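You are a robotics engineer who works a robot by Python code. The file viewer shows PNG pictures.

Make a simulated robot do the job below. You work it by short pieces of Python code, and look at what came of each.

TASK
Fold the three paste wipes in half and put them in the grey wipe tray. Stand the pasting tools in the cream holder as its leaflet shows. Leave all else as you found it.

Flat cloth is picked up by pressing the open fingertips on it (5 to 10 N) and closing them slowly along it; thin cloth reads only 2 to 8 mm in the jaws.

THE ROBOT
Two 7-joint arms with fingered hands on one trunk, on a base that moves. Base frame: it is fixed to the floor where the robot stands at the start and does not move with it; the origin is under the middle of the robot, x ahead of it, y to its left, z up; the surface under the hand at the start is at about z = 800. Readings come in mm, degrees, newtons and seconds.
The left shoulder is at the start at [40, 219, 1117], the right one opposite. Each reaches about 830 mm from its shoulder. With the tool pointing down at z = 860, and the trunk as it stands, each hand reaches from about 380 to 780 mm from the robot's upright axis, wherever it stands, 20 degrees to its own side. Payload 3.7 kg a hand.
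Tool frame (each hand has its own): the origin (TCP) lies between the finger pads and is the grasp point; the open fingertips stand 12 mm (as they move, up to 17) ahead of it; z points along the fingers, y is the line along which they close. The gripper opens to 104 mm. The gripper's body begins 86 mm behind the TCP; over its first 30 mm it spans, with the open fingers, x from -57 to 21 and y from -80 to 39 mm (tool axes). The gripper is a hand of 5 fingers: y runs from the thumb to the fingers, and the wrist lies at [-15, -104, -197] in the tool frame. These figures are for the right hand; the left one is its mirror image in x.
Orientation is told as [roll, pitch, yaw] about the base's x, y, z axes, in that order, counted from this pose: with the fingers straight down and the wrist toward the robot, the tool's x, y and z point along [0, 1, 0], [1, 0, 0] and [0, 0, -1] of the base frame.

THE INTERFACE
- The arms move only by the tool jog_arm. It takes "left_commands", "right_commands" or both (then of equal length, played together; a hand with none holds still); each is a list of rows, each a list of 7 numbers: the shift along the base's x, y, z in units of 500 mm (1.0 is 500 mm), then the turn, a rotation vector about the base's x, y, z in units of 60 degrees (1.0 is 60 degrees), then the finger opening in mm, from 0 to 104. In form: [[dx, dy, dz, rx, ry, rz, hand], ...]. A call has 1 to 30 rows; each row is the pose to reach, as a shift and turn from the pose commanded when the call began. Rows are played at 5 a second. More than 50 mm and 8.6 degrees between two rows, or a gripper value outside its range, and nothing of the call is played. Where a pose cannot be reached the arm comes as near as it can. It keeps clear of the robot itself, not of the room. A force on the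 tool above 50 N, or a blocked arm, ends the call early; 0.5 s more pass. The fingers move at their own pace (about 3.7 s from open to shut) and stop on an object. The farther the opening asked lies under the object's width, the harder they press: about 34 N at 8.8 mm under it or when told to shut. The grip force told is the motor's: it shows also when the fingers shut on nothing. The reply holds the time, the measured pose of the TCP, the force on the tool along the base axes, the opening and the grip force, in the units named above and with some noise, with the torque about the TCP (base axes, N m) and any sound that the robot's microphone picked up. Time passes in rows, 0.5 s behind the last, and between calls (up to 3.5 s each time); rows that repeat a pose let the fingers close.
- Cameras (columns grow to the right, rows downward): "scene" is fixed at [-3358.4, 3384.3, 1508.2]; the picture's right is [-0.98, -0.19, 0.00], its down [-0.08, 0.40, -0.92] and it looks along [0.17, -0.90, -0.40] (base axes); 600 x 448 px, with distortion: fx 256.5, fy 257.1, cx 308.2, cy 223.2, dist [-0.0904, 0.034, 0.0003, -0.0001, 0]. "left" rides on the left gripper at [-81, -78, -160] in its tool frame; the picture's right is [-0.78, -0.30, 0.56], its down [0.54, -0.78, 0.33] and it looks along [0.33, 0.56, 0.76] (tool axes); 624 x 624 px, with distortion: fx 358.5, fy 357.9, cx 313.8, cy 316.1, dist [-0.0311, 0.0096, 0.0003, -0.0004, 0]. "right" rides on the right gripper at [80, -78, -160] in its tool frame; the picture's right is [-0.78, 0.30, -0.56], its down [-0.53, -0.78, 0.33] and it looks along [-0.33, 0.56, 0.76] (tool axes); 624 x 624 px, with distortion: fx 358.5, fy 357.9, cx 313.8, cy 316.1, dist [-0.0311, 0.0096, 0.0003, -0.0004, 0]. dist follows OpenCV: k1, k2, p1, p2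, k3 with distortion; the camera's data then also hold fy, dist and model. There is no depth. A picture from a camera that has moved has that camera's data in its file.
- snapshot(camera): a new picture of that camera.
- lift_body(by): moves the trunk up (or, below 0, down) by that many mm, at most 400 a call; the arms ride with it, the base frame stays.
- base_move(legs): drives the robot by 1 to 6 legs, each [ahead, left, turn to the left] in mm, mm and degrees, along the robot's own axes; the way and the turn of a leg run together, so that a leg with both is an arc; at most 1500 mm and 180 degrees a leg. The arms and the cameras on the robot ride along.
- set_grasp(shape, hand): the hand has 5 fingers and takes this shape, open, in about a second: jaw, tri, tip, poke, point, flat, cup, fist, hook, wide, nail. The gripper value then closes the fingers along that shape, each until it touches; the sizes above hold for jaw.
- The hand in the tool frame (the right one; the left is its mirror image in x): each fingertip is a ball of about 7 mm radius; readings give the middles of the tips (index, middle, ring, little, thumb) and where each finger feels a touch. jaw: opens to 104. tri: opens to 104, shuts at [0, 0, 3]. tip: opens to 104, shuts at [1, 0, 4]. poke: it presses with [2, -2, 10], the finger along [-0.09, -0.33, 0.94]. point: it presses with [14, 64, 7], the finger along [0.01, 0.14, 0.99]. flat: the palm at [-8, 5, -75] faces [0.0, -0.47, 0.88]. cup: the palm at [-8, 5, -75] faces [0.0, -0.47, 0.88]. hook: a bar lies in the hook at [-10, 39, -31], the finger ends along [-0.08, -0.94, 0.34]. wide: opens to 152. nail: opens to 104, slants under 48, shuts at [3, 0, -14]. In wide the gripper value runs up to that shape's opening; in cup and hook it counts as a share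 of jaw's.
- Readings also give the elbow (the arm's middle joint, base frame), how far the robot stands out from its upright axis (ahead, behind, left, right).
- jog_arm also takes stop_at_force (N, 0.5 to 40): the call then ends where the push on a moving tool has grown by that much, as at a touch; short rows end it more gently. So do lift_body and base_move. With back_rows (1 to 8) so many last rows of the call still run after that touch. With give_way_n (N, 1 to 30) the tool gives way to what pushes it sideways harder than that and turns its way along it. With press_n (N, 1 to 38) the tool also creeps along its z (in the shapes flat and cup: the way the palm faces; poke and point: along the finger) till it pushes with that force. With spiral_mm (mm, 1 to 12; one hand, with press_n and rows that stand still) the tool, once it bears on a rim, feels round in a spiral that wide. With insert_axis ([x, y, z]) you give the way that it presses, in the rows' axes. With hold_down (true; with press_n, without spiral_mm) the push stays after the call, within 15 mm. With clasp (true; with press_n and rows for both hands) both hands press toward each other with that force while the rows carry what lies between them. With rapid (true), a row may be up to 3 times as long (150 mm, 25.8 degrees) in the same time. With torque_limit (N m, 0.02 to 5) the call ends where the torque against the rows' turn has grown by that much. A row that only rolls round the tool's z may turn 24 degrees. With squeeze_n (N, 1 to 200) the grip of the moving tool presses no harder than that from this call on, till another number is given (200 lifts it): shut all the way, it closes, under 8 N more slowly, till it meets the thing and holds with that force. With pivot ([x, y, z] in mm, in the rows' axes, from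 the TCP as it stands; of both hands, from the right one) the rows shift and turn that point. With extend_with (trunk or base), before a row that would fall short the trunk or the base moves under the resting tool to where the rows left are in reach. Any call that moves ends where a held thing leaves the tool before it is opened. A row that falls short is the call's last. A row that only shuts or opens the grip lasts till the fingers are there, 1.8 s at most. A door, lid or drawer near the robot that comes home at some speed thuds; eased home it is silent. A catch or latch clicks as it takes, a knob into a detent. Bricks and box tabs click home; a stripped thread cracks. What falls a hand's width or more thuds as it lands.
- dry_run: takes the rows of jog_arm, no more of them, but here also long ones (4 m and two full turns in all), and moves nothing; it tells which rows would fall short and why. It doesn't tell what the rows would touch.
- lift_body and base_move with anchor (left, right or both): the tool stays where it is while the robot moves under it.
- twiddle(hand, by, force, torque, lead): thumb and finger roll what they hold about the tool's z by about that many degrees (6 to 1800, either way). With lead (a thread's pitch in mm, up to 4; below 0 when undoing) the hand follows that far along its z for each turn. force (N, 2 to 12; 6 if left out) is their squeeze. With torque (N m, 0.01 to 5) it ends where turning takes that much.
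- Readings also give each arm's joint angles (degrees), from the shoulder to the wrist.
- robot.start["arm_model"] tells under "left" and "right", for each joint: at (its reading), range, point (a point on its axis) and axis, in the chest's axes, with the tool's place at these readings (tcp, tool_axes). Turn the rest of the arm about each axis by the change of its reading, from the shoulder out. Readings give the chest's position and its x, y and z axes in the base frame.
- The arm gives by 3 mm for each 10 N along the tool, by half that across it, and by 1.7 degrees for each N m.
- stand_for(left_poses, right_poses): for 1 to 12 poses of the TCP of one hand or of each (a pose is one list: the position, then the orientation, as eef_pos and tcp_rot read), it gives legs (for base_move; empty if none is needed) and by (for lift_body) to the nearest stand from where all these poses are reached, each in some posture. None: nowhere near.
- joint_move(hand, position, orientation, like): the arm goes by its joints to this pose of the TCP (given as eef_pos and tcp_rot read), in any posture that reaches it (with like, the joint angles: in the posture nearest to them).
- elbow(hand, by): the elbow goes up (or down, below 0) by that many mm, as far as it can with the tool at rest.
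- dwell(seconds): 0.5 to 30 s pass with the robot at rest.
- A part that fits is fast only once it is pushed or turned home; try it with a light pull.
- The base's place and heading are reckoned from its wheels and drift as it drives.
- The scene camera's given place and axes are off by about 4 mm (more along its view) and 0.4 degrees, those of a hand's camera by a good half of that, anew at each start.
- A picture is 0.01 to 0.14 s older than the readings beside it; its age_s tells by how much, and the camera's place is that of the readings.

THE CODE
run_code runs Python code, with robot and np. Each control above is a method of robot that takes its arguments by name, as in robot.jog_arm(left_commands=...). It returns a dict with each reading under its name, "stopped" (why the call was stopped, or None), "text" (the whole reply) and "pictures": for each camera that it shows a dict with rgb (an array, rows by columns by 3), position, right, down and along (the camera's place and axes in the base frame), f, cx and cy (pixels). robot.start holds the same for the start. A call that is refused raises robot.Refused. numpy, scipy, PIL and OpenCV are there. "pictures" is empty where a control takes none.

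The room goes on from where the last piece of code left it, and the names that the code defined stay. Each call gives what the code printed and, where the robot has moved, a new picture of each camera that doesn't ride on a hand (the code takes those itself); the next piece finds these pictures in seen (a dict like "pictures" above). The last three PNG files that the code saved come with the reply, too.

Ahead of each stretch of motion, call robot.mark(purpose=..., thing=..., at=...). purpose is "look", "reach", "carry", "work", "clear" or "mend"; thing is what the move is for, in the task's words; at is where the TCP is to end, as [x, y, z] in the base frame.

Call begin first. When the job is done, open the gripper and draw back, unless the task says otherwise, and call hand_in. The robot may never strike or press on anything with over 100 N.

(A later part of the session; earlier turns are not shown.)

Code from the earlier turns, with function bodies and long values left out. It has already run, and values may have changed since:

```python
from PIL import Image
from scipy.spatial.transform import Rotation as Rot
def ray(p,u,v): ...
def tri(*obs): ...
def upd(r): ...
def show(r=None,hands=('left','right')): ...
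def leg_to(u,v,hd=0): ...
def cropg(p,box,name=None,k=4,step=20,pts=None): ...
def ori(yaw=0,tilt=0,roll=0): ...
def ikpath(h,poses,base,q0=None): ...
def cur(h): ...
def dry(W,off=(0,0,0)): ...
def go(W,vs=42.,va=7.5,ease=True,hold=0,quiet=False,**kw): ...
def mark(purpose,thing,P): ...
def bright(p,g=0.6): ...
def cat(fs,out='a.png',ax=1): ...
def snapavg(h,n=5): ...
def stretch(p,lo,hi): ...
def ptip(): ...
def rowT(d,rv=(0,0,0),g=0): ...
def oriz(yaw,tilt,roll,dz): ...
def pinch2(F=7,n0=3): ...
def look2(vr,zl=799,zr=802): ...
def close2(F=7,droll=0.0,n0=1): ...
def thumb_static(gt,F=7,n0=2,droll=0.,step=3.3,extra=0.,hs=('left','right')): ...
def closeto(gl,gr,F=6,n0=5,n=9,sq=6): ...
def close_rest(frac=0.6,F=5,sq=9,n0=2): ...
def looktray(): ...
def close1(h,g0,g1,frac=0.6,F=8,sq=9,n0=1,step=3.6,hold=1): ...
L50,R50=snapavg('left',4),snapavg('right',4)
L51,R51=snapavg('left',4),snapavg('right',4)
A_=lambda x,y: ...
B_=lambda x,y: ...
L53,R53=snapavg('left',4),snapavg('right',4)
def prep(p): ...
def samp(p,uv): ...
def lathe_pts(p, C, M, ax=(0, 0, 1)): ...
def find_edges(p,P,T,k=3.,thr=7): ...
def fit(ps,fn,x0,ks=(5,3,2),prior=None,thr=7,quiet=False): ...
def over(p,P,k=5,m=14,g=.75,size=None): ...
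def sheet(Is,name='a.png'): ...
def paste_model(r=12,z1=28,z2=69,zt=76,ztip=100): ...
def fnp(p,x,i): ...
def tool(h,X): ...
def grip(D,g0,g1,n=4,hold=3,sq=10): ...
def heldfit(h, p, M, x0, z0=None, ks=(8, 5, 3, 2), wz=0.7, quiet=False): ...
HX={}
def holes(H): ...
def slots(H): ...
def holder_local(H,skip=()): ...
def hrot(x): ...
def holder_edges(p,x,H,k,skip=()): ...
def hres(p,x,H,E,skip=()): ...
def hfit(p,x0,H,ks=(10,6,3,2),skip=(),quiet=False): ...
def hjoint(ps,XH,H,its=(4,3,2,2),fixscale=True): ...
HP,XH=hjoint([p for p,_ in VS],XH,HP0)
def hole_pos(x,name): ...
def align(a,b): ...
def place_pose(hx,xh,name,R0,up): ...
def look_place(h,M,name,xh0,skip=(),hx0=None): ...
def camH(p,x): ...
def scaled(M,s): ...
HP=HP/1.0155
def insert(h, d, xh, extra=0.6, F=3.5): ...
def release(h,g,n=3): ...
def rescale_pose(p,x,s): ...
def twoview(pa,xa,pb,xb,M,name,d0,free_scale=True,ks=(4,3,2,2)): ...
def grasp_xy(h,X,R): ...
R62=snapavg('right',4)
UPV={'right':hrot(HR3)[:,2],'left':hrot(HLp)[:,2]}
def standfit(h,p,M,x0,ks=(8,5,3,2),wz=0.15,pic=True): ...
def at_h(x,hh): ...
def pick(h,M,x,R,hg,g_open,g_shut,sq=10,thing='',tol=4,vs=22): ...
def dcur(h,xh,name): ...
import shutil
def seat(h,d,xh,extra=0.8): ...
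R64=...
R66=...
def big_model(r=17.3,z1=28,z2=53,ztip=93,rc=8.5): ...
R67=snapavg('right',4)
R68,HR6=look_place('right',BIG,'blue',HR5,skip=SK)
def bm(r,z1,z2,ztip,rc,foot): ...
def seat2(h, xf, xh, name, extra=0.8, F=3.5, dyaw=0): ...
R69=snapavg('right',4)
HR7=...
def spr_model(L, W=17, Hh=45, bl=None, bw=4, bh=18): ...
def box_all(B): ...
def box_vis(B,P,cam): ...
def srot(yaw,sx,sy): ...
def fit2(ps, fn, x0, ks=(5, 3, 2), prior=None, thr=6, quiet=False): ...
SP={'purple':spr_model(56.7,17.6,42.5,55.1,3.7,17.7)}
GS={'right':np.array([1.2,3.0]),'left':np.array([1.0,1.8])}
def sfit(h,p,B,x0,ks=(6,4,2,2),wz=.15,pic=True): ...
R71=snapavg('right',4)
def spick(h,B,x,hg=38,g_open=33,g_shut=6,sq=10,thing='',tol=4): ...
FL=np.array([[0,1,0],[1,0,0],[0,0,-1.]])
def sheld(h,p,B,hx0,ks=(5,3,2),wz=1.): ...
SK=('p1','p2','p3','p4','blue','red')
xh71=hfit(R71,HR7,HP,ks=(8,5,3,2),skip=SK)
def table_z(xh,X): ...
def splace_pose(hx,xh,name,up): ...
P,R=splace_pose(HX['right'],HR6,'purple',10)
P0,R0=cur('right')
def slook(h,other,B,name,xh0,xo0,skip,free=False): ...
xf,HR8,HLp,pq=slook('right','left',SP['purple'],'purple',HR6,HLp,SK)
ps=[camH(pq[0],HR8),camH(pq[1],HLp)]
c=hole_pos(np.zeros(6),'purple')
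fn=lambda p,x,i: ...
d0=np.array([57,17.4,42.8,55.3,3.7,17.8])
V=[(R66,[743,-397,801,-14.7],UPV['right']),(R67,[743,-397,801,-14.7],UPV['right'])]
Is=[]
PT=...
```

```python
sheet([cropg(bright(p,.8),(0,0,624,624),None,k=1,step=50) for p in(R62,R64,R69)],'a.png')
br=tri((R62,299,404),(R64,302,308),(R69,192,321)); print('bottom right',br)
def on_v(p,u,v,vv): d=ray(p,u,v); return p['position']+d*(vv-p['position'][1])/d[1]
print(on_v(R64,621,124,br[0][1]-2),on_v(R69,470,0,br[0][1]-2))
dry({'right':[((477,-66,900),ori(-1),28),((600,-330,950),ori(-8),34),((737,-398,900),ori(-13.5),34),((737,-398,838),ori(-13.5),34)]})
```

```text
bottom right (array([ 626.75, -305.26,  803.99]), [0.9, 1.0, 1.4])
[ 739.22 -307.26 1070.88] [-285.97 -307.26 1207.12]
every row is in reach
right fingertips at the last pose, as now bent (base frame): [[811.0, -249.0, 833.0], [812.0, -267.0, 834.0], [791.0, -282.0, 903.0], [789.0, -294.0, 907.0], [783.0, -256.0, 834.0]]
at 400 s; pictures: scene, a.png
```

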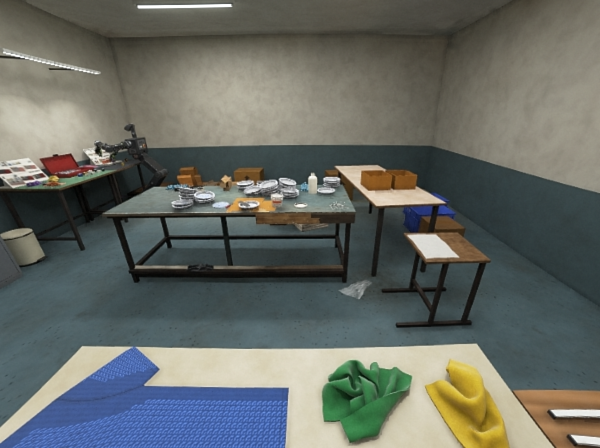

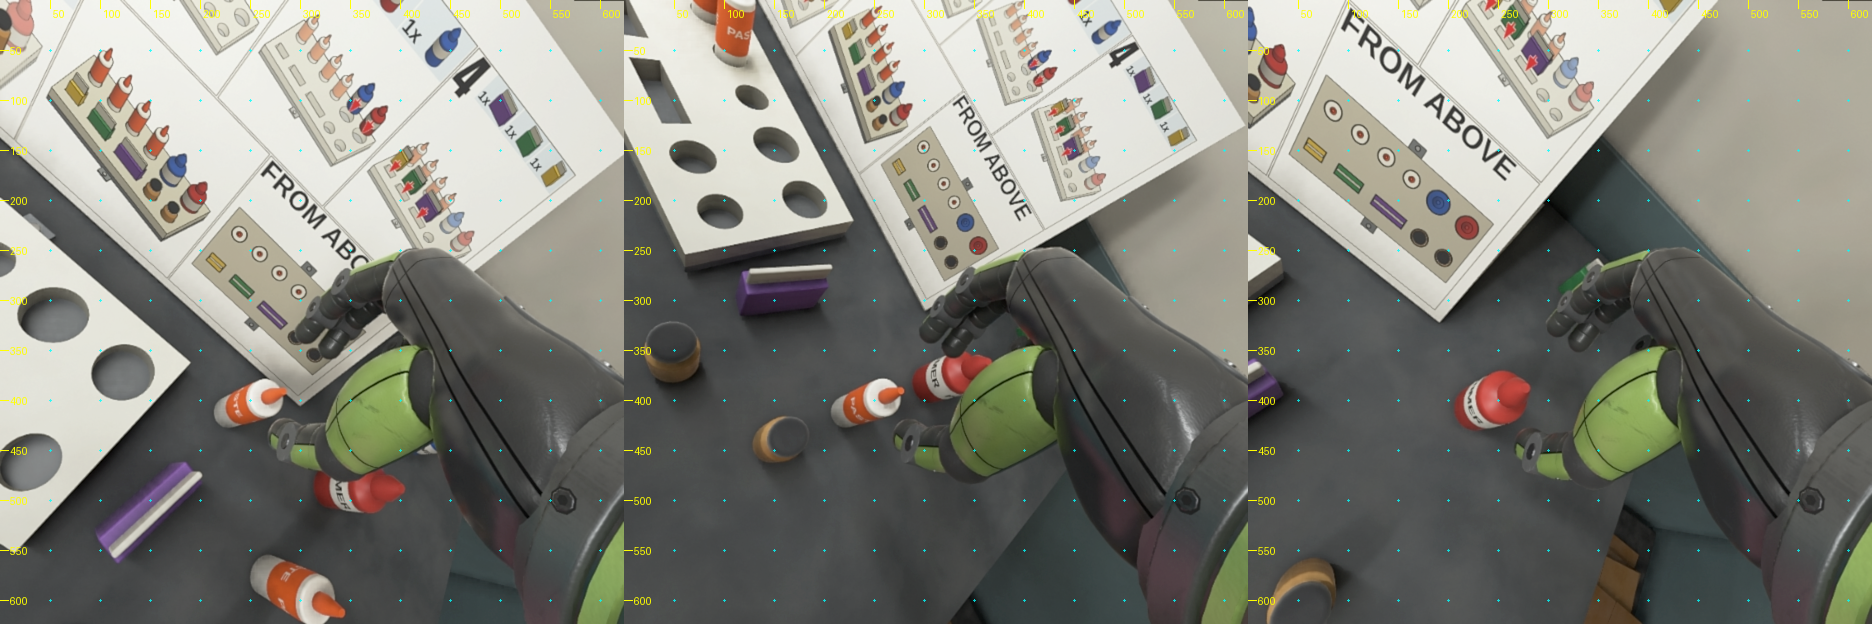

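```python
q1=tri((R62,575.5,175.5),(R64,573,141)); q2=tri((R62,300,394),(R64,304,300),(R69,193,308)); print(q1,q2)
sl=(q1[0][0]-q2[0][0])/(q1[0][2]-q2[0][2]); print('slope',sl,np.degrees(np.arctan(sl)))
cr=np.array([-0.78,0.30,-0.56]); cd=np.array([-0.53,-0.78,0.33]); ca=np.array([-0.33,0.56,0.76])
hs=np.array([np.array([80,-78,-160])+a*cr+b*cd+c*ca for a in(-24,0,24) for b in(-24,0,24) for c in(3,-28)])
def clear(P,R):
    X=hs@R.T+P; du=(q2[0][0]+sl*(X[:,2]-q2[0][2])-X[:,0])/np.hypot(1,sl); dv=-306-X[:,1]
    return np.where(dv>0,np.hypot(np.maximum(du,0),dv),du).min()
for ro in(0,5,10,15): print(ro,clear(np.array([737,-398,838]),oriz(0,0,ro,-13.5)).round(1))
Lh=snapavg('left',3); Image.fromarray(bright(Lh,.7)['rgb']).save('a.png')
```

```text
(array([ 760.08, -297.51, 1041.52]), [0.6, 0.6]) (array([ 633.99, -299.25,  806.38]), [0.3, 0.7, 0.9])
slope 0.5362409862187661 28.202033263620894
0 28.9
5 36.0
10 42.6
15 50.2
at 400 s; pictures: a.png
```

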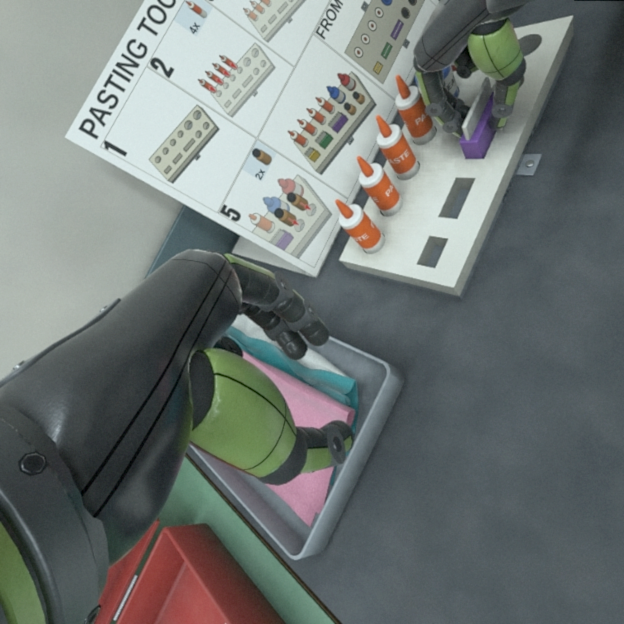

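```python
SP['green']=spr_model(43.3,17.3,43.3,41.3,3.7,17.5)
Pr,Rr=cur('right'); mark('clear','purple spreader',Pr+[0,-10,70]); release('right',29)
R=ori(-13.3); xy=np.array([740,-398])-(R@np.r_[GS['right'],0])[:2]
mark('reach','green spreader',np.r_[xy,838])
go({'right':[(Pr+[-1,0,40],Rr,30),(Pr+[2,-36,88],ori(-2),33),((590,-320,952),ori(-8),34),((700,-394,928),ori(-12),34),(np.r_[xy,896],R,34)]},vs=40)
R73=snapavg('right',4); XG=sfit('right',R73,SP['green'],[740,-398,800,-13.3])
```

```text
t 404.3 stopped None
right T [ 736.  -398.8  896. ] rpyT [  0.6  -0.3 -13.3] F [ 0.1  0.2 -0.7] gap 34.7 grip 0.1 q [89.4, 31.3, -93.8, 49.1, 70.4, -55.1, 38.9]
base T [ 24.6 -96.3] 0.0 chest z 1114.6
  > right joints allow a turn about the tool's z of: [40.0, -40.0]
  > stops so far: 1
fit [ 738.06 -397.2   802.41  -13.32   -0.02    0.02] n [81] med 0.21 inl 0.85
at 404 s; pictures: scene, a.png
```

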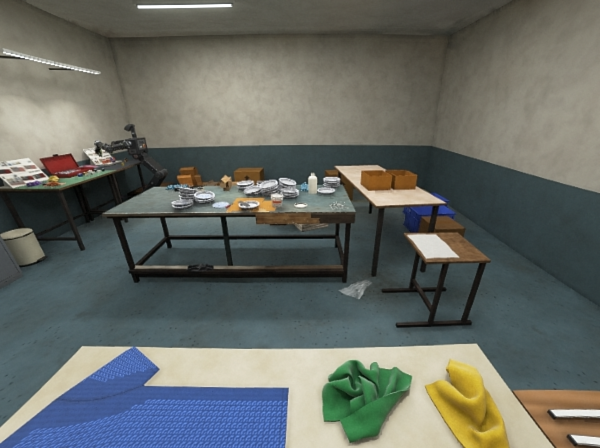

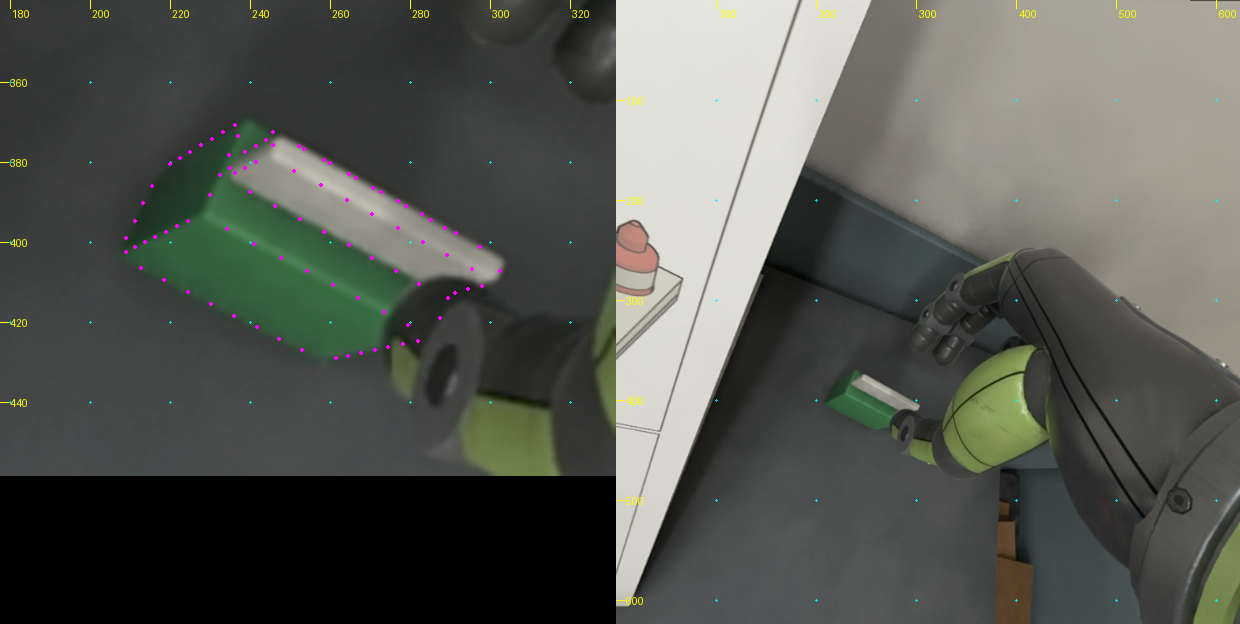

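```python
def spick(h,B,x,z,g_open=33,g_shut=6,sq=10,thing='',tol=3.5):
    R=ori(x[3]); c=x[:3]+35*np.array([x[4],x[5],1]); xy=c[:2]-(R@np.r_[GS[h],0])[:2]; P=np.r_[xy,z]; P0,_=cur(h)
    mark('reach',thing,P)
    go({h:[(np.r_[xy,(P[2]+P0[2])/2+6],R,g_open),(P,R,g_open)]},vs=20,quiet=True)
    p=snapavg(h,3); x=sfit(h,p,B,x,ks=(4,3,2),wz=1); t=tool(h,x[:3]+35*np.array([x[4],x[5],1])); e=np.r_[t[:2]-GS[h],0]; print('in tool',t,'err',e)
    if np.linalg.norm(e)>tol: print('NOT CLOSED'); return x,None
    grip({h:cur(h)[1]@e},g_open,g_shut,n=6,hold=2,sq=sq)
    return x,np.r_[tool(h,x[:3]),0,0,0]
XG2,hx=spick('right',SP['green'],XG+[0.5,-0.5,-1,0,0,0],838.5,thing='green spreader')
if hx is not None:
    p=snapavg('right',3); HX['right'],pts=sheld('right',p,SP['green'],hx); over(p,pts,size=800,m=40).save('b.png')
```

```text
fit [ 736.88 -396.04  802.52  -13.94   -0.01    0.03] n [72] med 0.32 inl 0.64
in tool [2.19 0.85 1.39] err [ 0.99 -2.15  0.  ]
t 408.3 stopped None
right T [ 733.4 -395.6  838.5] rpyT [  0.1  -0.5 -13.3] F [ 0.2  0.4 -0.5] gap 17.6 grip 9.8 q [83.7, 30.2, -94.1, 48.1, 66.5, -50.2, 41.9]
base T [ 24.6 -96.3] 0.0 chest z 1114.6
  > right_touch: [[9.1, 10.1, 3.7], [-7.7, 9.9, 2.6], -, -, [1.4, -7.0, 1.7]]
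  > right joints allow a turn about the tool's z of: [40.0, -40.0]
  > stops so far: 1
right [[8.8, 14.9, 3.7], [-7.5, 16.4, 3.4], [0.3, -12.4, 1.9]]
fit [ 1.11  1.12 35.91 -1.68  0.8  -0.29] n [72] med 0.29 inl 0.67
at 408 s; pictures: scene, a.png, b.png
```

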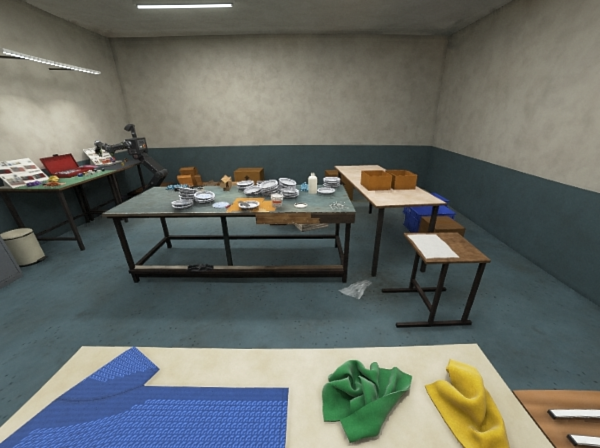

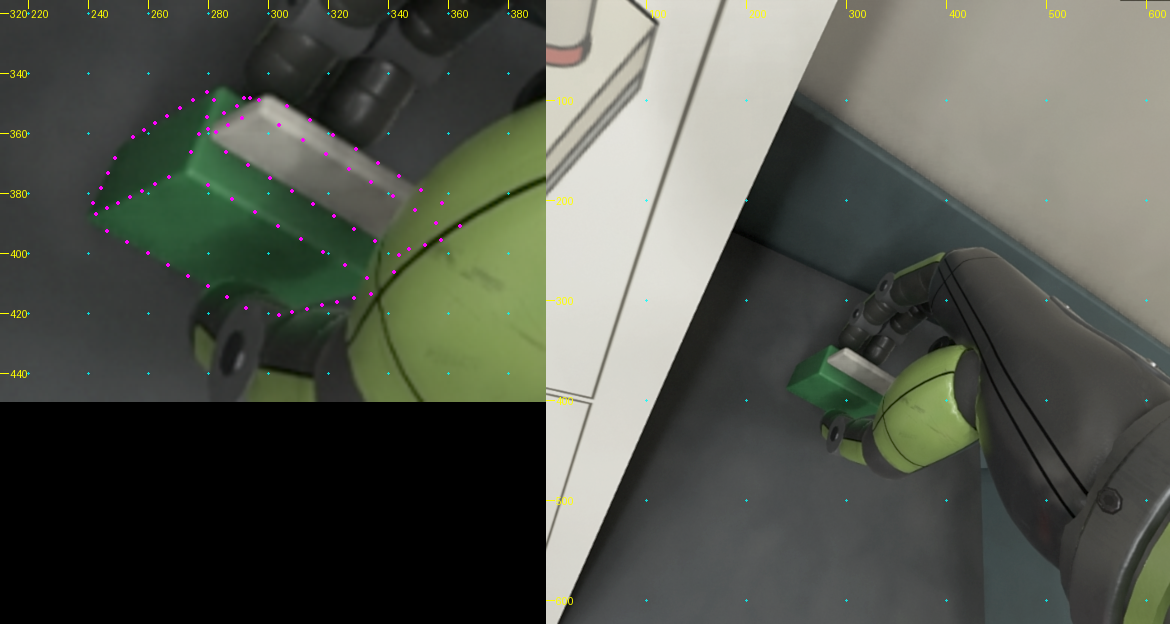

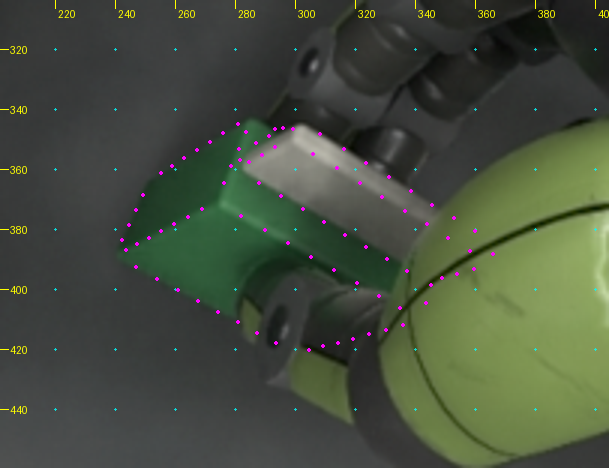

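```python
P0,R0=cur('right'); hx=HX['right']; P,R=splace_pose(hx+[0,1,2,0.6,0,0],HR8,'green',11)
mark('carry','green spreader',P-[0,0,30])
go({'right':[(P0+[-10,-2,50],R0,6),((630,-380,935),ori(-10),6),((492,-215,948),ori(-4),6),((472,-45,938),R,6),(P+[-1,-3,26],R,6),(P,R,6)]},vs=40)
SK=('p1','p2','p3','p4','blue','red','purple')
xf,HR9,HLp,pq=slook('right','left',SP['green'],'green',HR8,HLp,SK)
def srefine(pq,xh,xo,name,xf,d0):
    ps=[camH(pq[0],xh),camH(pq[1],xo)]; c=hole_pos(np.zeros(6),name); d0=np.array(d0,float)
    fn=lambda p,x,i:(spr_model(*x[6:12]),c+x[:3],Rot.from_rotvec(np.radians(x[3:6])).as_matrix())
    xg,PT=fit2(ps,fn,np.r_[xf[:6],d0],ks=(2.5,2,1.5,1.5),prior=lambda y:(y[6:12]-d0)*np.array([1.5,.5,.5,1.5,.5,.5]),thr=5)
    sheet([over(a,b,size=900,m=14) for a,b in zip(ps,PT)],'a.png'); return xg
xg=srefine(pq,HR9,HLp,'green',xf,[43.2,17.2,44,41,3.8,17])
```

```text
t 412.2 stopped None
right T [475.7  10.2 878.2] rpyT [ 0.2 -1.  -1.2] F [ 0.1  0.5 -0.5] gap 16.8 grip 9.9 q [91.6, 0.1, -98.5, 96.6, 52.9, -87.6, 101.5]
base T [ 24.6 -96.3] 0.0 chest z 1111.7
  > right_touch: [[9.2, 10.0, 3.6], [-8.4, 10.5, 3.4], -, -, [0.7, -8.6, 1.9]]
  > right joints allow a turn about the tool's z of: [70.0, -170.0]
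  > stops so far: 1
holder [547.31  72.97 831.02  -0.74  -0.94   0.08] n 109 med 0.09 inl 0.99
holder [542.15  67.97 827.27  -1.07   0.05   0.22] n 130 med 0.09 inl 1.0
predicted [-0.75 -0.51 12.54] [-1.57  0.75 -0.75]
fit [ 0.87 -1.22  9.65 -0.12  0.64  2.2   1.  ] n [67, 73] med 0.33 inl 0.77
fit [ 0.56 -0.36  9.92  1.16  1.29  2.   42.2  17.2  43.95 40.95  3.97 15.72] n [67, 76] med 0.2 inl 0.83
at 412 s; pictures: scene, a.png
```

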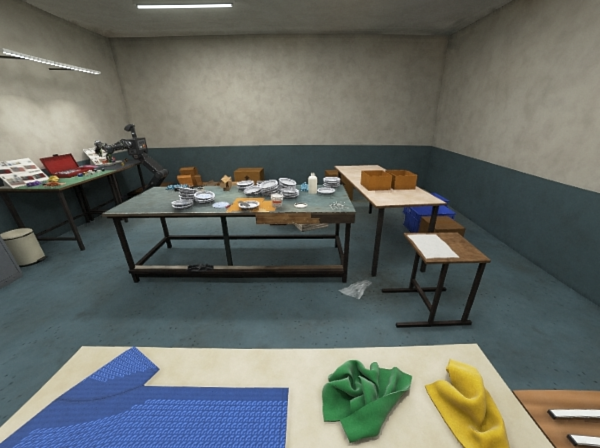

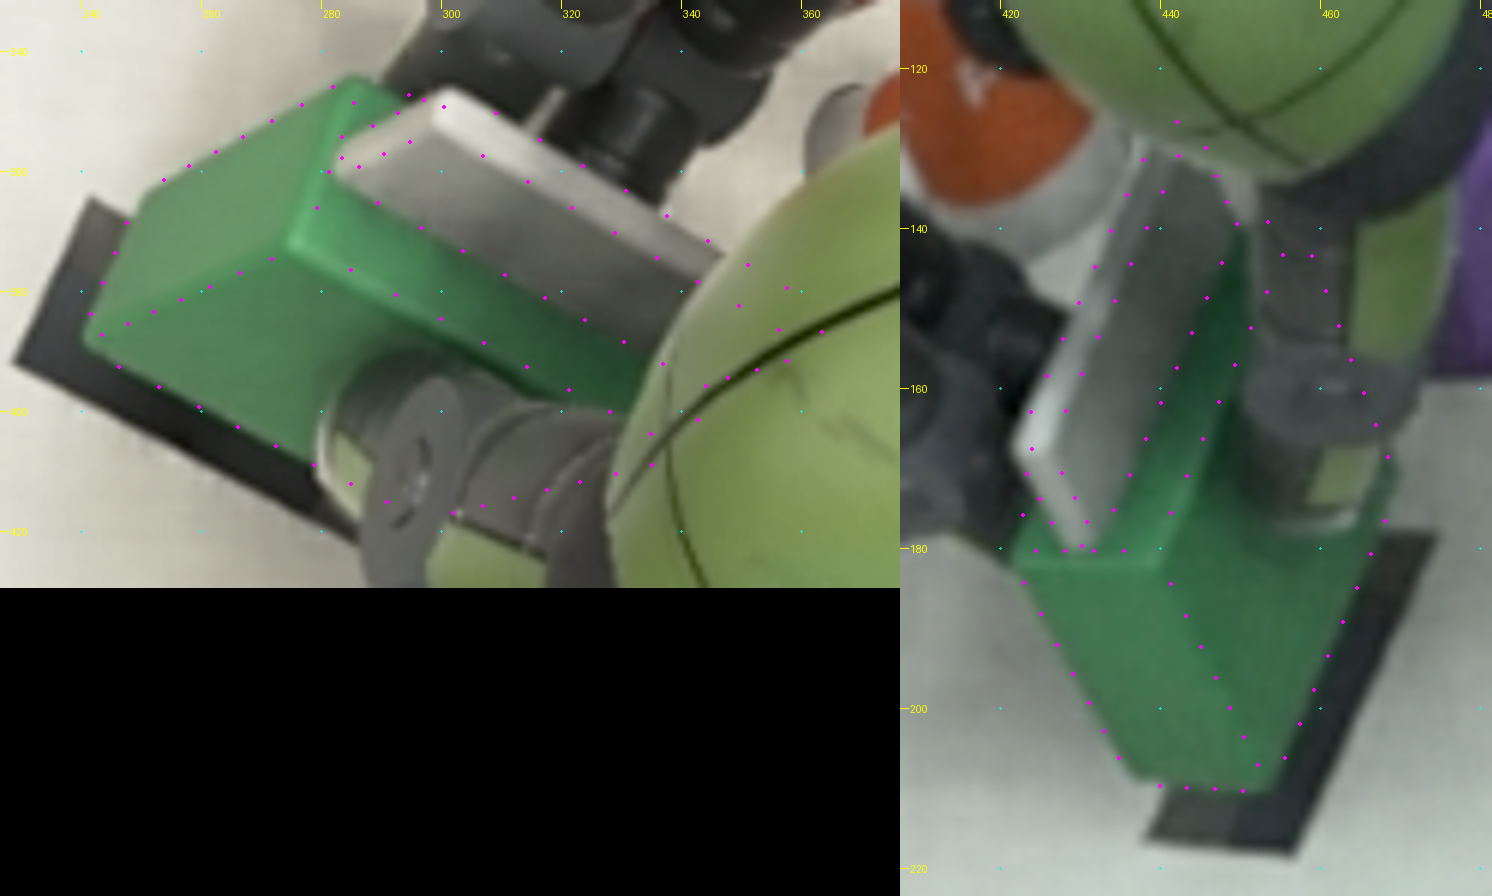

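```python
ok=seat2('right',(0.7,-0.8,9.8,0.015,-0.008),HR9,'green',dyaw=-2)
sheet([cropg(bright(snapavg('right',3),.75),(180,300,380,460),None,k=4),cropg(bright(snapavg('left',3),.75),(370,100,530,260),None,k=4)],'a.png')
# yellow spreader in the holder frame, from R53
xh53=hfit(R53,rescale_pose(R53,XH[3],1.0155),HP,ks=(3,2))
xy_,PT=fit2([R53],lambda p,x,i:(spr_model(x[3],17.3,43.3,x[3]-2,3.7,17.3),np.r_[x[:2],800],srot(x[2],*UPV['right'][:2])),[236,86,9.5,29],ks=(10,6,3,2)); over(R53,PT[0],size=600).save('b.png')
print(xh53, 'yellow rel holder',xy_[:2]-xh53[:2])
```

```text
t 414.7 stopped None
right T [475.2  11.3 848.6] rpyT [-0.3 -2.  -3.4] F [0.  0.  1.5] gap 16.8 grip 9.8 q [89.4, -1.9, -102.0, 94.9, 50.1, -87.3, 105.5]
base T [ 24.6 -96.3] 0.0 chest z 1111.5
  > right_touch: [[9.1, 9.5, 4.3], [-8.1, 10.0, 3.5], -, -, [-0.1, -7.7, 2.3]]
  > right joints allow a turn about the tool's z of: [70.0, -170.0]
  > stops so far: 1
depth 19.8
holder [550.84  71.19 833.78  -0.7   -1.08   0.05] n 123 med 0.09 inl 0.99
fit [234.51  87.14   6.04  29.4 ] n [76] med 0.34 inl 0.87
[550.84  71.19 833.78  -0.7   -1.08   0.05] yellow rel holder [-316.33   15.94]
at 415 s; pictures: scene, a.png, b.png
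```

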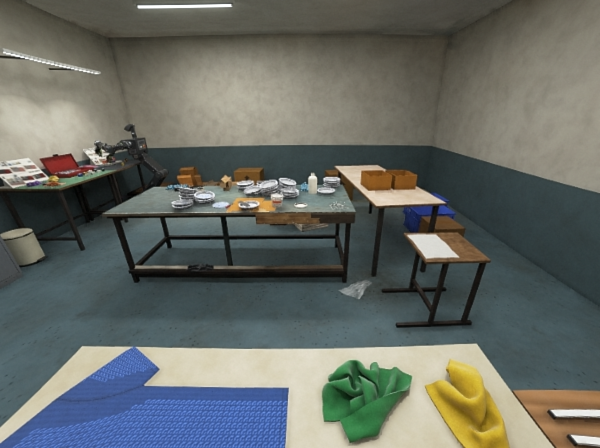

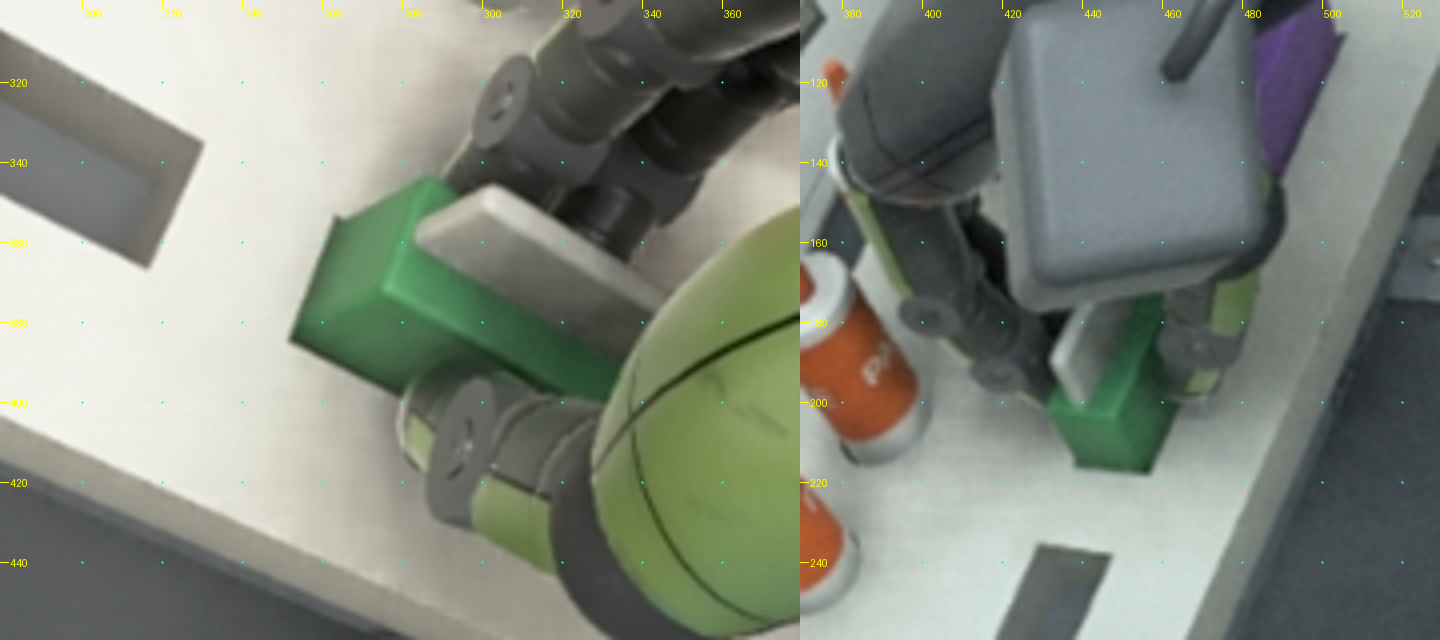

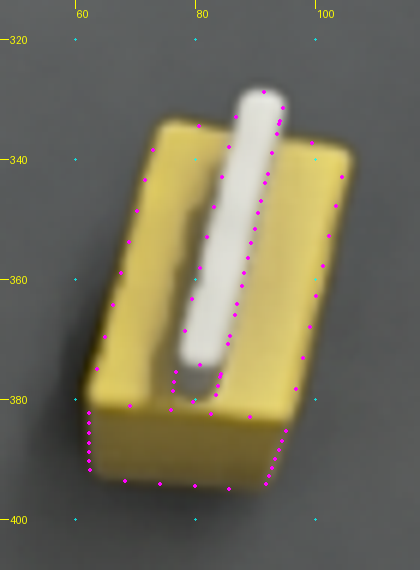

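```python
SP['yellow']=spr_model(29.2,17.3,43.3,27.2,3.7,17.3)
for S in((-135,-20,0,1112),(-150,-40,0,1112)):
    off=np.array([S[0]-24.6,S[1]+96.3,0]); print(S,off)
    ikpath('left',[((226,84,935),ori(6)),((226,84,837),ori(6)),((474,66,900),ori(0)),((474,66,845),ori(0))],S)
    ikpath('right',[((415,-260,935),ori(15)),((415,-260,845),ori(15)),((477,-126,855),ori(15)),((444,-338,845),ori(15)),((476,-174,855),ori(15))],S)
    dry({'left':[((226,84,935),ori(6),34),((226,84,837),ori(6),34),((474,66,900),ori(0),34),((474,66,845),ori(0),34)],'right':[((415,-260,935),ori(15),44)]*4},off=off)
```

```text
(-135, -20, 0, 1112) [-159.6   76.3    0. ]
left [226  84 935] err 0.0 [  79.   36.  -74.  140.   54. -112.   98.] elbow [ 168.  370. 1066.]
left [226  84 837] err 0.0 [  68.   38.  -88.  138.   33. -103.   99.] elbow [ 147.  380. 1015.]
left [474  66 900] err 0.0 [ 80.  25. -78.  84.  49. -77.  59.] elbow [ 196.  315. 1065.]
left [474  66 845] err 0.0 [ 75.  24. -80.  82.  44. -72.  61.] elbow [ 191.  314. 1039.]
right [ 415 -260  935] err 0.0 [ 94.  56. -92. 101.  73. -59.  35.] elbow [  94. -491. 1127.]
right [ 415 -260  845] err 0.0 [ 85.  56. -96.  99.  63. -49.  39.] elbow [  98. -489. 1093.]
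right [ 477 -126  855] err 0.0 [ 86.  31. -95.  82.  61. -54.  47.] elbow [ 185. -383. 1091.]
right [ 444 -338  845] err 0.0 [ 83.  59. -93.  87.  76. -45.  19.] elbow [  83. -499. 1091.]
right [ 476 -174  855] err 0.0 [ 85.  37. -93.  84.  63. -53.  41.] elbow [ 166. -414. 1088.]
every row is in reach
left fingertips at the last pose, as now bent (base frame): [[655.0, 102.0, 840.0], [653.0, 118.0, 841.0], [614.0, 128.0, 901.0], [611.0, 139.0, 907.0], [596.0, 100.0, 842.0]]
right fingertips at the last pose, as now bent (base frame): [[636.0, -211.0, 931.0], [644.0, -226.0, 932.0], [633.0, -252.0, 999.0], [637.0, -262.0, 1004.0], [614.0, -231.0, 932.0]]
(-150, -40, 0, 1112) [-174.6   56.3    0. ]
left [226  84 935] err 0.0 [  72.   39.  -67.  139.   51. -112.   89.] elbow [ 135.  367. 1043.]
left [226  84 837] err 0.0 [  61.   42.  -79.  137.   31. -101.   90.] elbow [107. 379. 996.]
left [474  66 900] err 0.0 [ 76.  25. -71.  80.  46. -78.  53.] elbow [ 177.  297. 1048.]
left [474  66 845] err 0.0 [ 71.  25. -73.  79.  42. -72.  54.] elbow [ 170.  295. 1022.]
right [ 415 -260  935] err 0.0 [ 94.  52. -92.  98.  72. -59.  36.] elbow [  98. -496. 1128.]
right [ 415 -260  845] err 0.0 [ 85.  51. -96.  96.  62. -50.  41.] elbow [ 101. -493. 1091.]
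right [ 477 -126  855] err 0.0 [ 86.  26. -95.  77.  62. -54.  46.] elbow [ 181. -380. 1090.]
right [ 444 -338  845] err 0.0 [ 83.  55. -93.  84.  75. -46.  21.] elbow [  86. -505. 1089.]
right [ 476 -174  855] err 0.0 [ 85.  33. -94.  79.  64. -53.  41.] elbow [ 165. -413. 1088.]
every row is in reach
left fingertips at the last pose, as now bent (base frame): [[666.0, 125.0, 840.0], [664.0, 141.0, 841.0], [626.0, 151.0, 901.0], [623.0, 161.0, 907.0], [607.0, 122.0, 842.0]]
right fingertips at the last pose, as now bent (base frame): [[647.0, -189.0, 931.0], [655.0, -204.0, 932.0], [644.0, -229.0, 999.0], [649.0, -239.0, 1004.0], [625.0, -208.0, 932.0]]
at 415 s; pictures: scene
```

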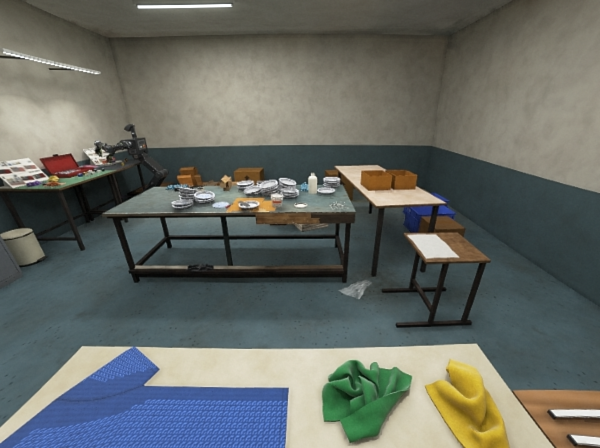

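```python
Pr,Rr=cur('right'); Pl,Rl=cur('left'); mark('clear','green spreader',Pr+[0,-10,70]); release('right',29)
S=np.array([-145,-15.]); off=np.r_[S-[24.6,-96.3],0]
mark('reach','yellow spreader',(224,84,925))
go({'right':[(Pr+[-1,0,42],Rr,30),(Pr+[0,-45,90],ori(0),34),((540,-235,952),ori(24),44),(np.array([411,-264,925])-off,ori(38),44)],
    'left':[(Pl,Rl,44),(Pl,Rl,44),((414,115,955),ori(-14),36),(np.array([224,84,925])-off,ori(6),34)]},vs=40)
r=upd(robot.base_move(legs=[leg_to(*S)])); show(r)
L74,R74=snapavg('left',4),snapavg('right',4)
sheet([cropg(bright(p,.75),(0,0,624,624),None,k=1,step=50) for p in(L74,R74)],'b.png')
XY=sfit('left',L74,SP['yellow'],[226,84,799,6],ks=(12,8,4,2,2))
```

```text
t 419.8 stopped None
right T [ 580.  -345.1  925.1] rpyT [ 0.3 -1.1 37.5] F [ 0.1  0.7 -0.3] gap 44.5 grip 0.1 q [90.4, 57.5, -89.5, 91.7, 92.9, -52.7, -4.0]
left T [394.6   2.3 925. ] rpyT [ 0.2 -0.1  5.6] F [ 0.5 -0.7  0.1] gap 34.3 grip 0.1 q [75.3, 35.0, -73.7, 138.5, 49.4, -111.6, 94.8]
base T [ 24.6 -96.3] 0.0 chest z 1115.5
  > left joints allow a turn about the tool's z of: [260.0, -70.0]
  > right joints allow a turn about the tool's z of: [190.0, -100.0]
  > stops so far: 1
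t 421.8 stopped None
left T [228.8  86.9 925.6] rpyT [0.2 0.2 6.1] F [ 0.5 -0.6 -0.1] gap 34.3 grip 0.0 q [75.3, 34.7, -73.5, 138.3, 49.7, -112.1, 95.3]
right T [ 414.6 -259.6  926.1] rpyT [ 0.3 -1.2 37.5] F [-0.2  0.4 -0.8] gap 44.5 grip 0.1 q [90.4, 57.4, -89.5, 91.8, 92.8, -52.7, -3.9]
base T [-141.2   -9.7] 0.0 chest z 1115.7
  > stops so far: 1
fit [224.66  89.75 800.72   5.04   0.01  -0.01] n [90] med 0.23 inl 0.91
at 422 s; pictures: scene, b.png, a.png
```

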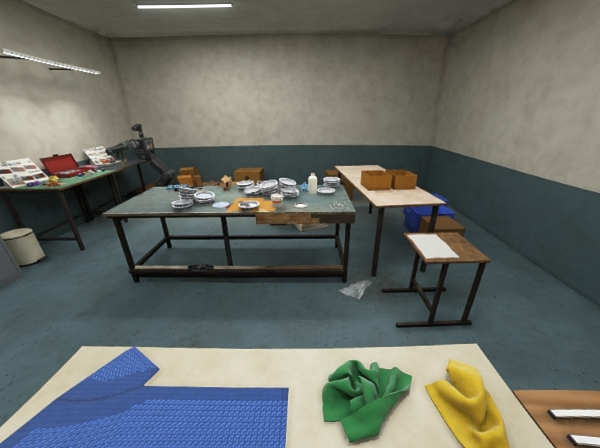

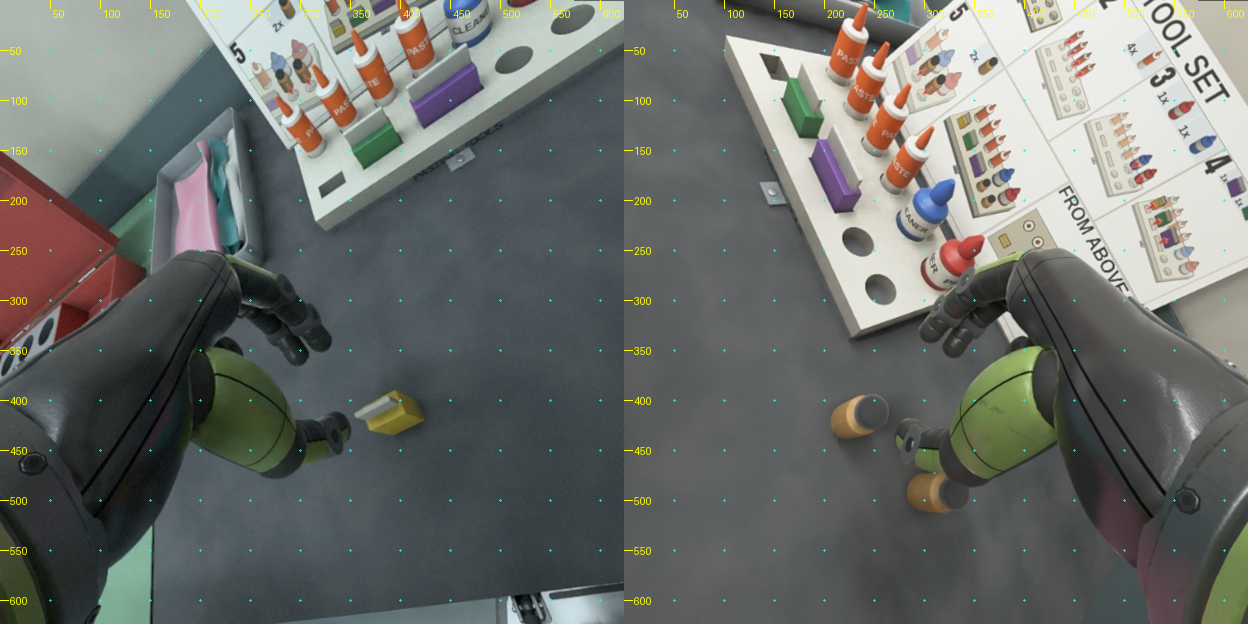

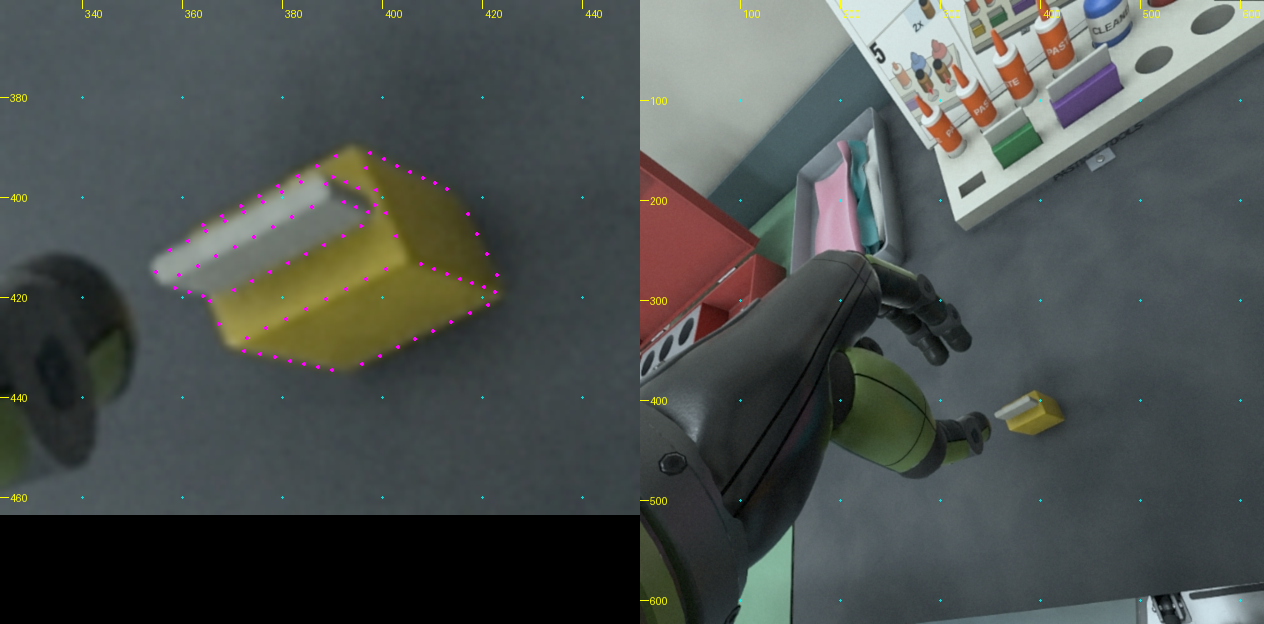

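```python
SK=('p1','p2','p3','p4','blue','red','purple','green')
HR10=hfit(R74,HR7,HP,ks=(10,6,3,2),skip=SK); HL10=hfit(L74,HLp,HP,ks=(10,6,3,2),skip=SK)
def jar_model(r=13.6,zs=40,rc=11.3,zc=45,zt=56):
    return {'sides':[(r,3,r,zs-2,10)],'arcs':[(r-.3,0.7,-70,70,12),(rc,zc,-60,60,10),(rc-.4,zt-.4,110,250,12)]}
JAR=jar_model()
V=[(R74,[414,-258,table_z(HR10,[414,-258])],UPV['right']),(R74,[444,-336,table_z(HR10,[444,-336])],UPV['right']),(R71,[413,-261,table_z(xh71,[413,-261])],UPV['right']),(L51,[407.4,-262,800],(0,0,1)),(L50,[407.4,-262,799.5],(0,0,1))]
print([v[1] for v in V])
sheet([over(p,lathe_pts(p,np.array(c),JAR,u)[0],size=420,m=14) for p,c,u in V],'a.png')
```

```text
holder [552.02  67.2  827.41  -1.06  -0.84  -0.67] n 117 med 0.07 inl 0.98
holder [541.88  71.72 827.2   -1.01   0.3    0.54] n 112 med 0.08 inl 0.99
[[414, -258, np.float64(801.4923298800574)], [444, -336, np.float64(802.8493590280699)], [413, -261, np.float64(798.3365939077352)], [407.4, -262, 800], [407.4, -262, 799.5]]
at 422 s; pictures: a.png
```

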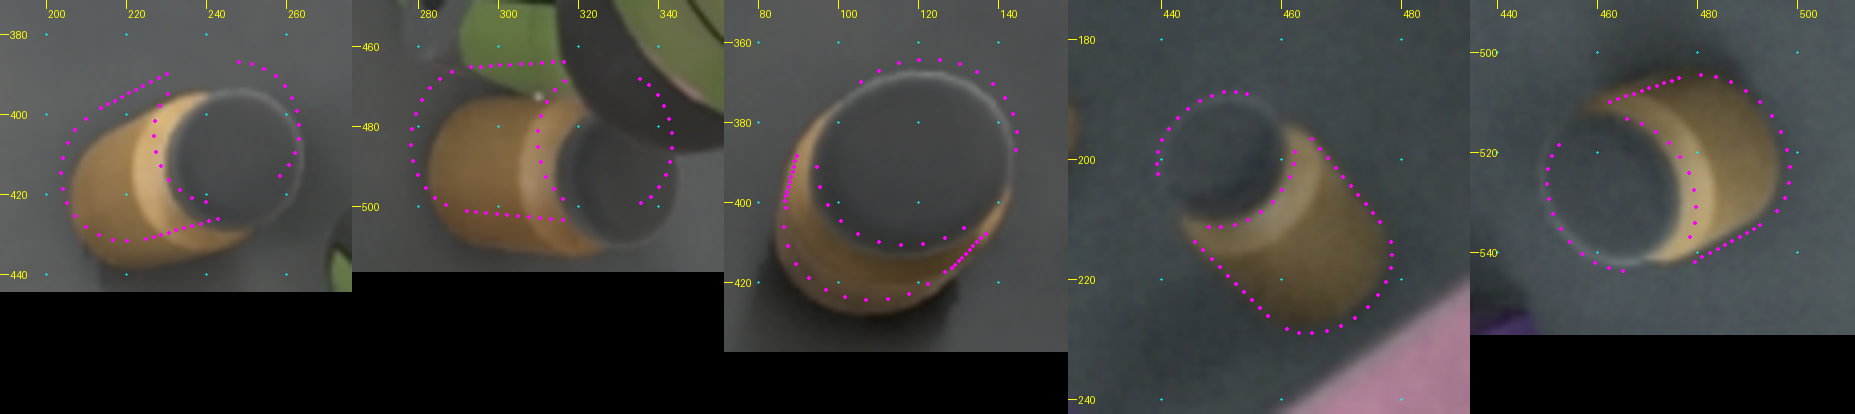

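```python
V[0][1][:2]=[412.5,-264.5]; V[1][1][:2]=[443.5,-343]; V[2][1][:2]=[411.5,-263]
def jar_model(r=13.6,zs=40,rc=11.3,zc=45,zt=56):
    return {'sides':[(r,3,r,zs-2,10)],'arcs':[(r-.3,0.7,-70,70,12),(r-.2,zs,-55,55,8),(rc,zc,-60,60,10),(rc-.4,zt-.4,110,250,12)]}
def fn(p,x,i): return lathe_pts(p,np.r_[x[5+2*i:7+2*i],V[i][1][2]],jar_model(*x[:5]),V[i][2])
x=fit([v[0] for v in V],fn,np.r_[13.6,41,11,48,56,np.ravel([v[1][:2] for v in V])],ks=(4,3,2,2),thr=4)
JAR=jar_model(*x[:5]); JP=x[:5].copy(); XJ1=np.r_[x[5:7],V[0][1][2],UPV['right'][:2]]; XJ2=np.r_[x[7:9],V[1][1][2],UPV['right'][:2]]
sheet([over(v[0],fn(v[0],x,i)[0],size=420,m=8) for i,v in enumerate(V)],'a.png')
```

```text
fit [  13.97   35.08   11.04   43.69   50.74  414.04 -263.24  444.75 -343.78  412.99 -262.28  407.71 -264.37  409.63 -263.41] n [61, 58, 60, 62, 62] med 0.19 inl 0.9
at 422 s; pictures: a.png
```

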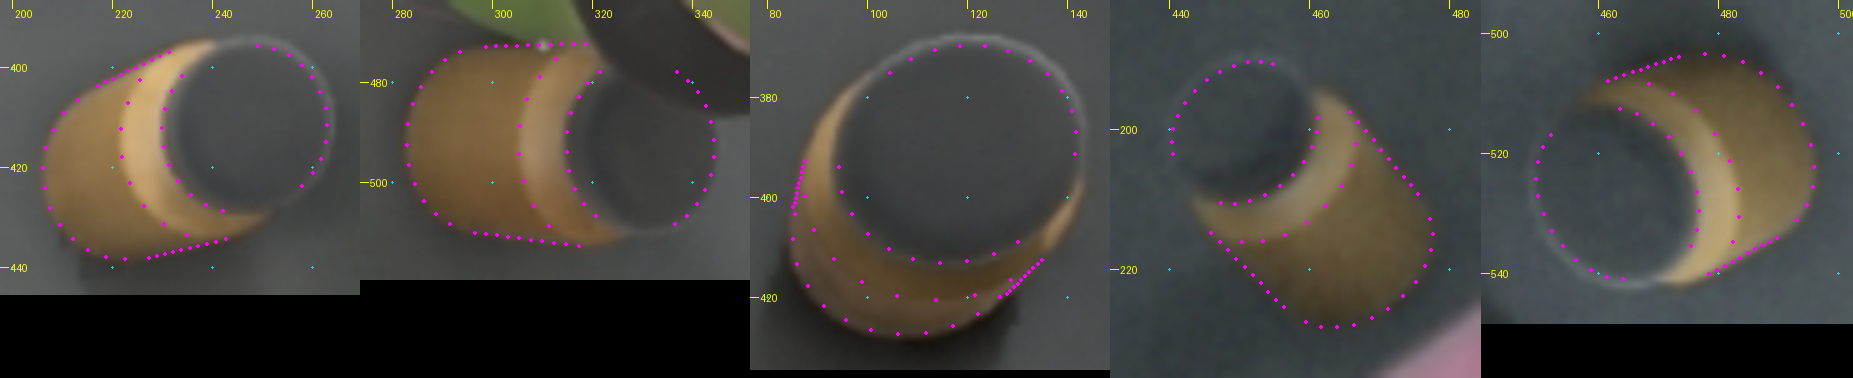

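```python
Rl=ori(5.3); Pl=np.r_[XY[:2]+35*XY[4:6]-(Rl@np.r_[GS['left'],0])[:2],838]
Rr=ori(38); Pr=np.r_[grasp_xy('right',at_h(XJ1,33),Rr),837.3]
mark('reach','yellow spreader',Pl)
go({'left':[(Pl+[0,0,45],Rl,33),(Pl,Rl,33)],'right':[(Pr+[0,0,45],Rr,43),(Pr,Rr,43)]},vs=22)
L75,R75=snapavg('left',3),snapavg('right',3)
XY2=sfit('left',L75,SP['yellow'],XY,ks=(6,4,2,2),wz=.5); shutil.copy('a.png','b.png')
xh=hfit(R75,HR10,HP,ks=(6,3,2),skip=SK); print(table_z(xh,XJ1))
XJ=standfit('right',R75,JAR,np.r_[XJ1[:2],table_z(xh,XJ1)],ks=(5,3,2),wz=.7)
tl=tool('left',XY2[:3]+35*np.r_[XY2[4:6],1]); tr=tool('right',at_h(XJ,33)); print(tl,tr)
```

```text
t 423.3 stopped None
left T [224.1  88.6 837.6] rpyT [0.2 0.  5.3] F [ 0.6 -0.4  0.4] gap 33.5 grip 0.1 q [69.8, 37.6, -89.9, 137.2, 33.6, -101.4, 99.3]
right T [ 411.8 -267.1  836.8] rpyT [ 0.2 -0.1 38.1] F [ 0.   0.7 -0.6] gap 43.3 grip 0.1 q [81.0, 56.7, -92.0, 89.4, 89.6, -43.4, -7.1]
base T [-141.1   -9.6] 0.0 chest z 1115.8
  > left joints allow a turn about the tool's z of: [270.0, -60.0]
  > right joints allow a turn about the tool's z of: [190.0, -90.0]
  > stops so far: 1
fit [225.95  88.51 799.35   5.91   0.01  -0.01] n [77] med 0.35 inl 0.76
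holder [550.03  68.58 826.45  -0.84  -0.71  -0.64] n 86 med 0.08 inl 0.98
800.7473263735372
fit [ 412.91 -262.48  800.87   -0.02    0.01] n [56] med 0.19 inl 0.92
[-0.86  1.94  3.24] [3.43 3.45 2.95]
at 423 s; pictures: scene, b.png, a.png
```

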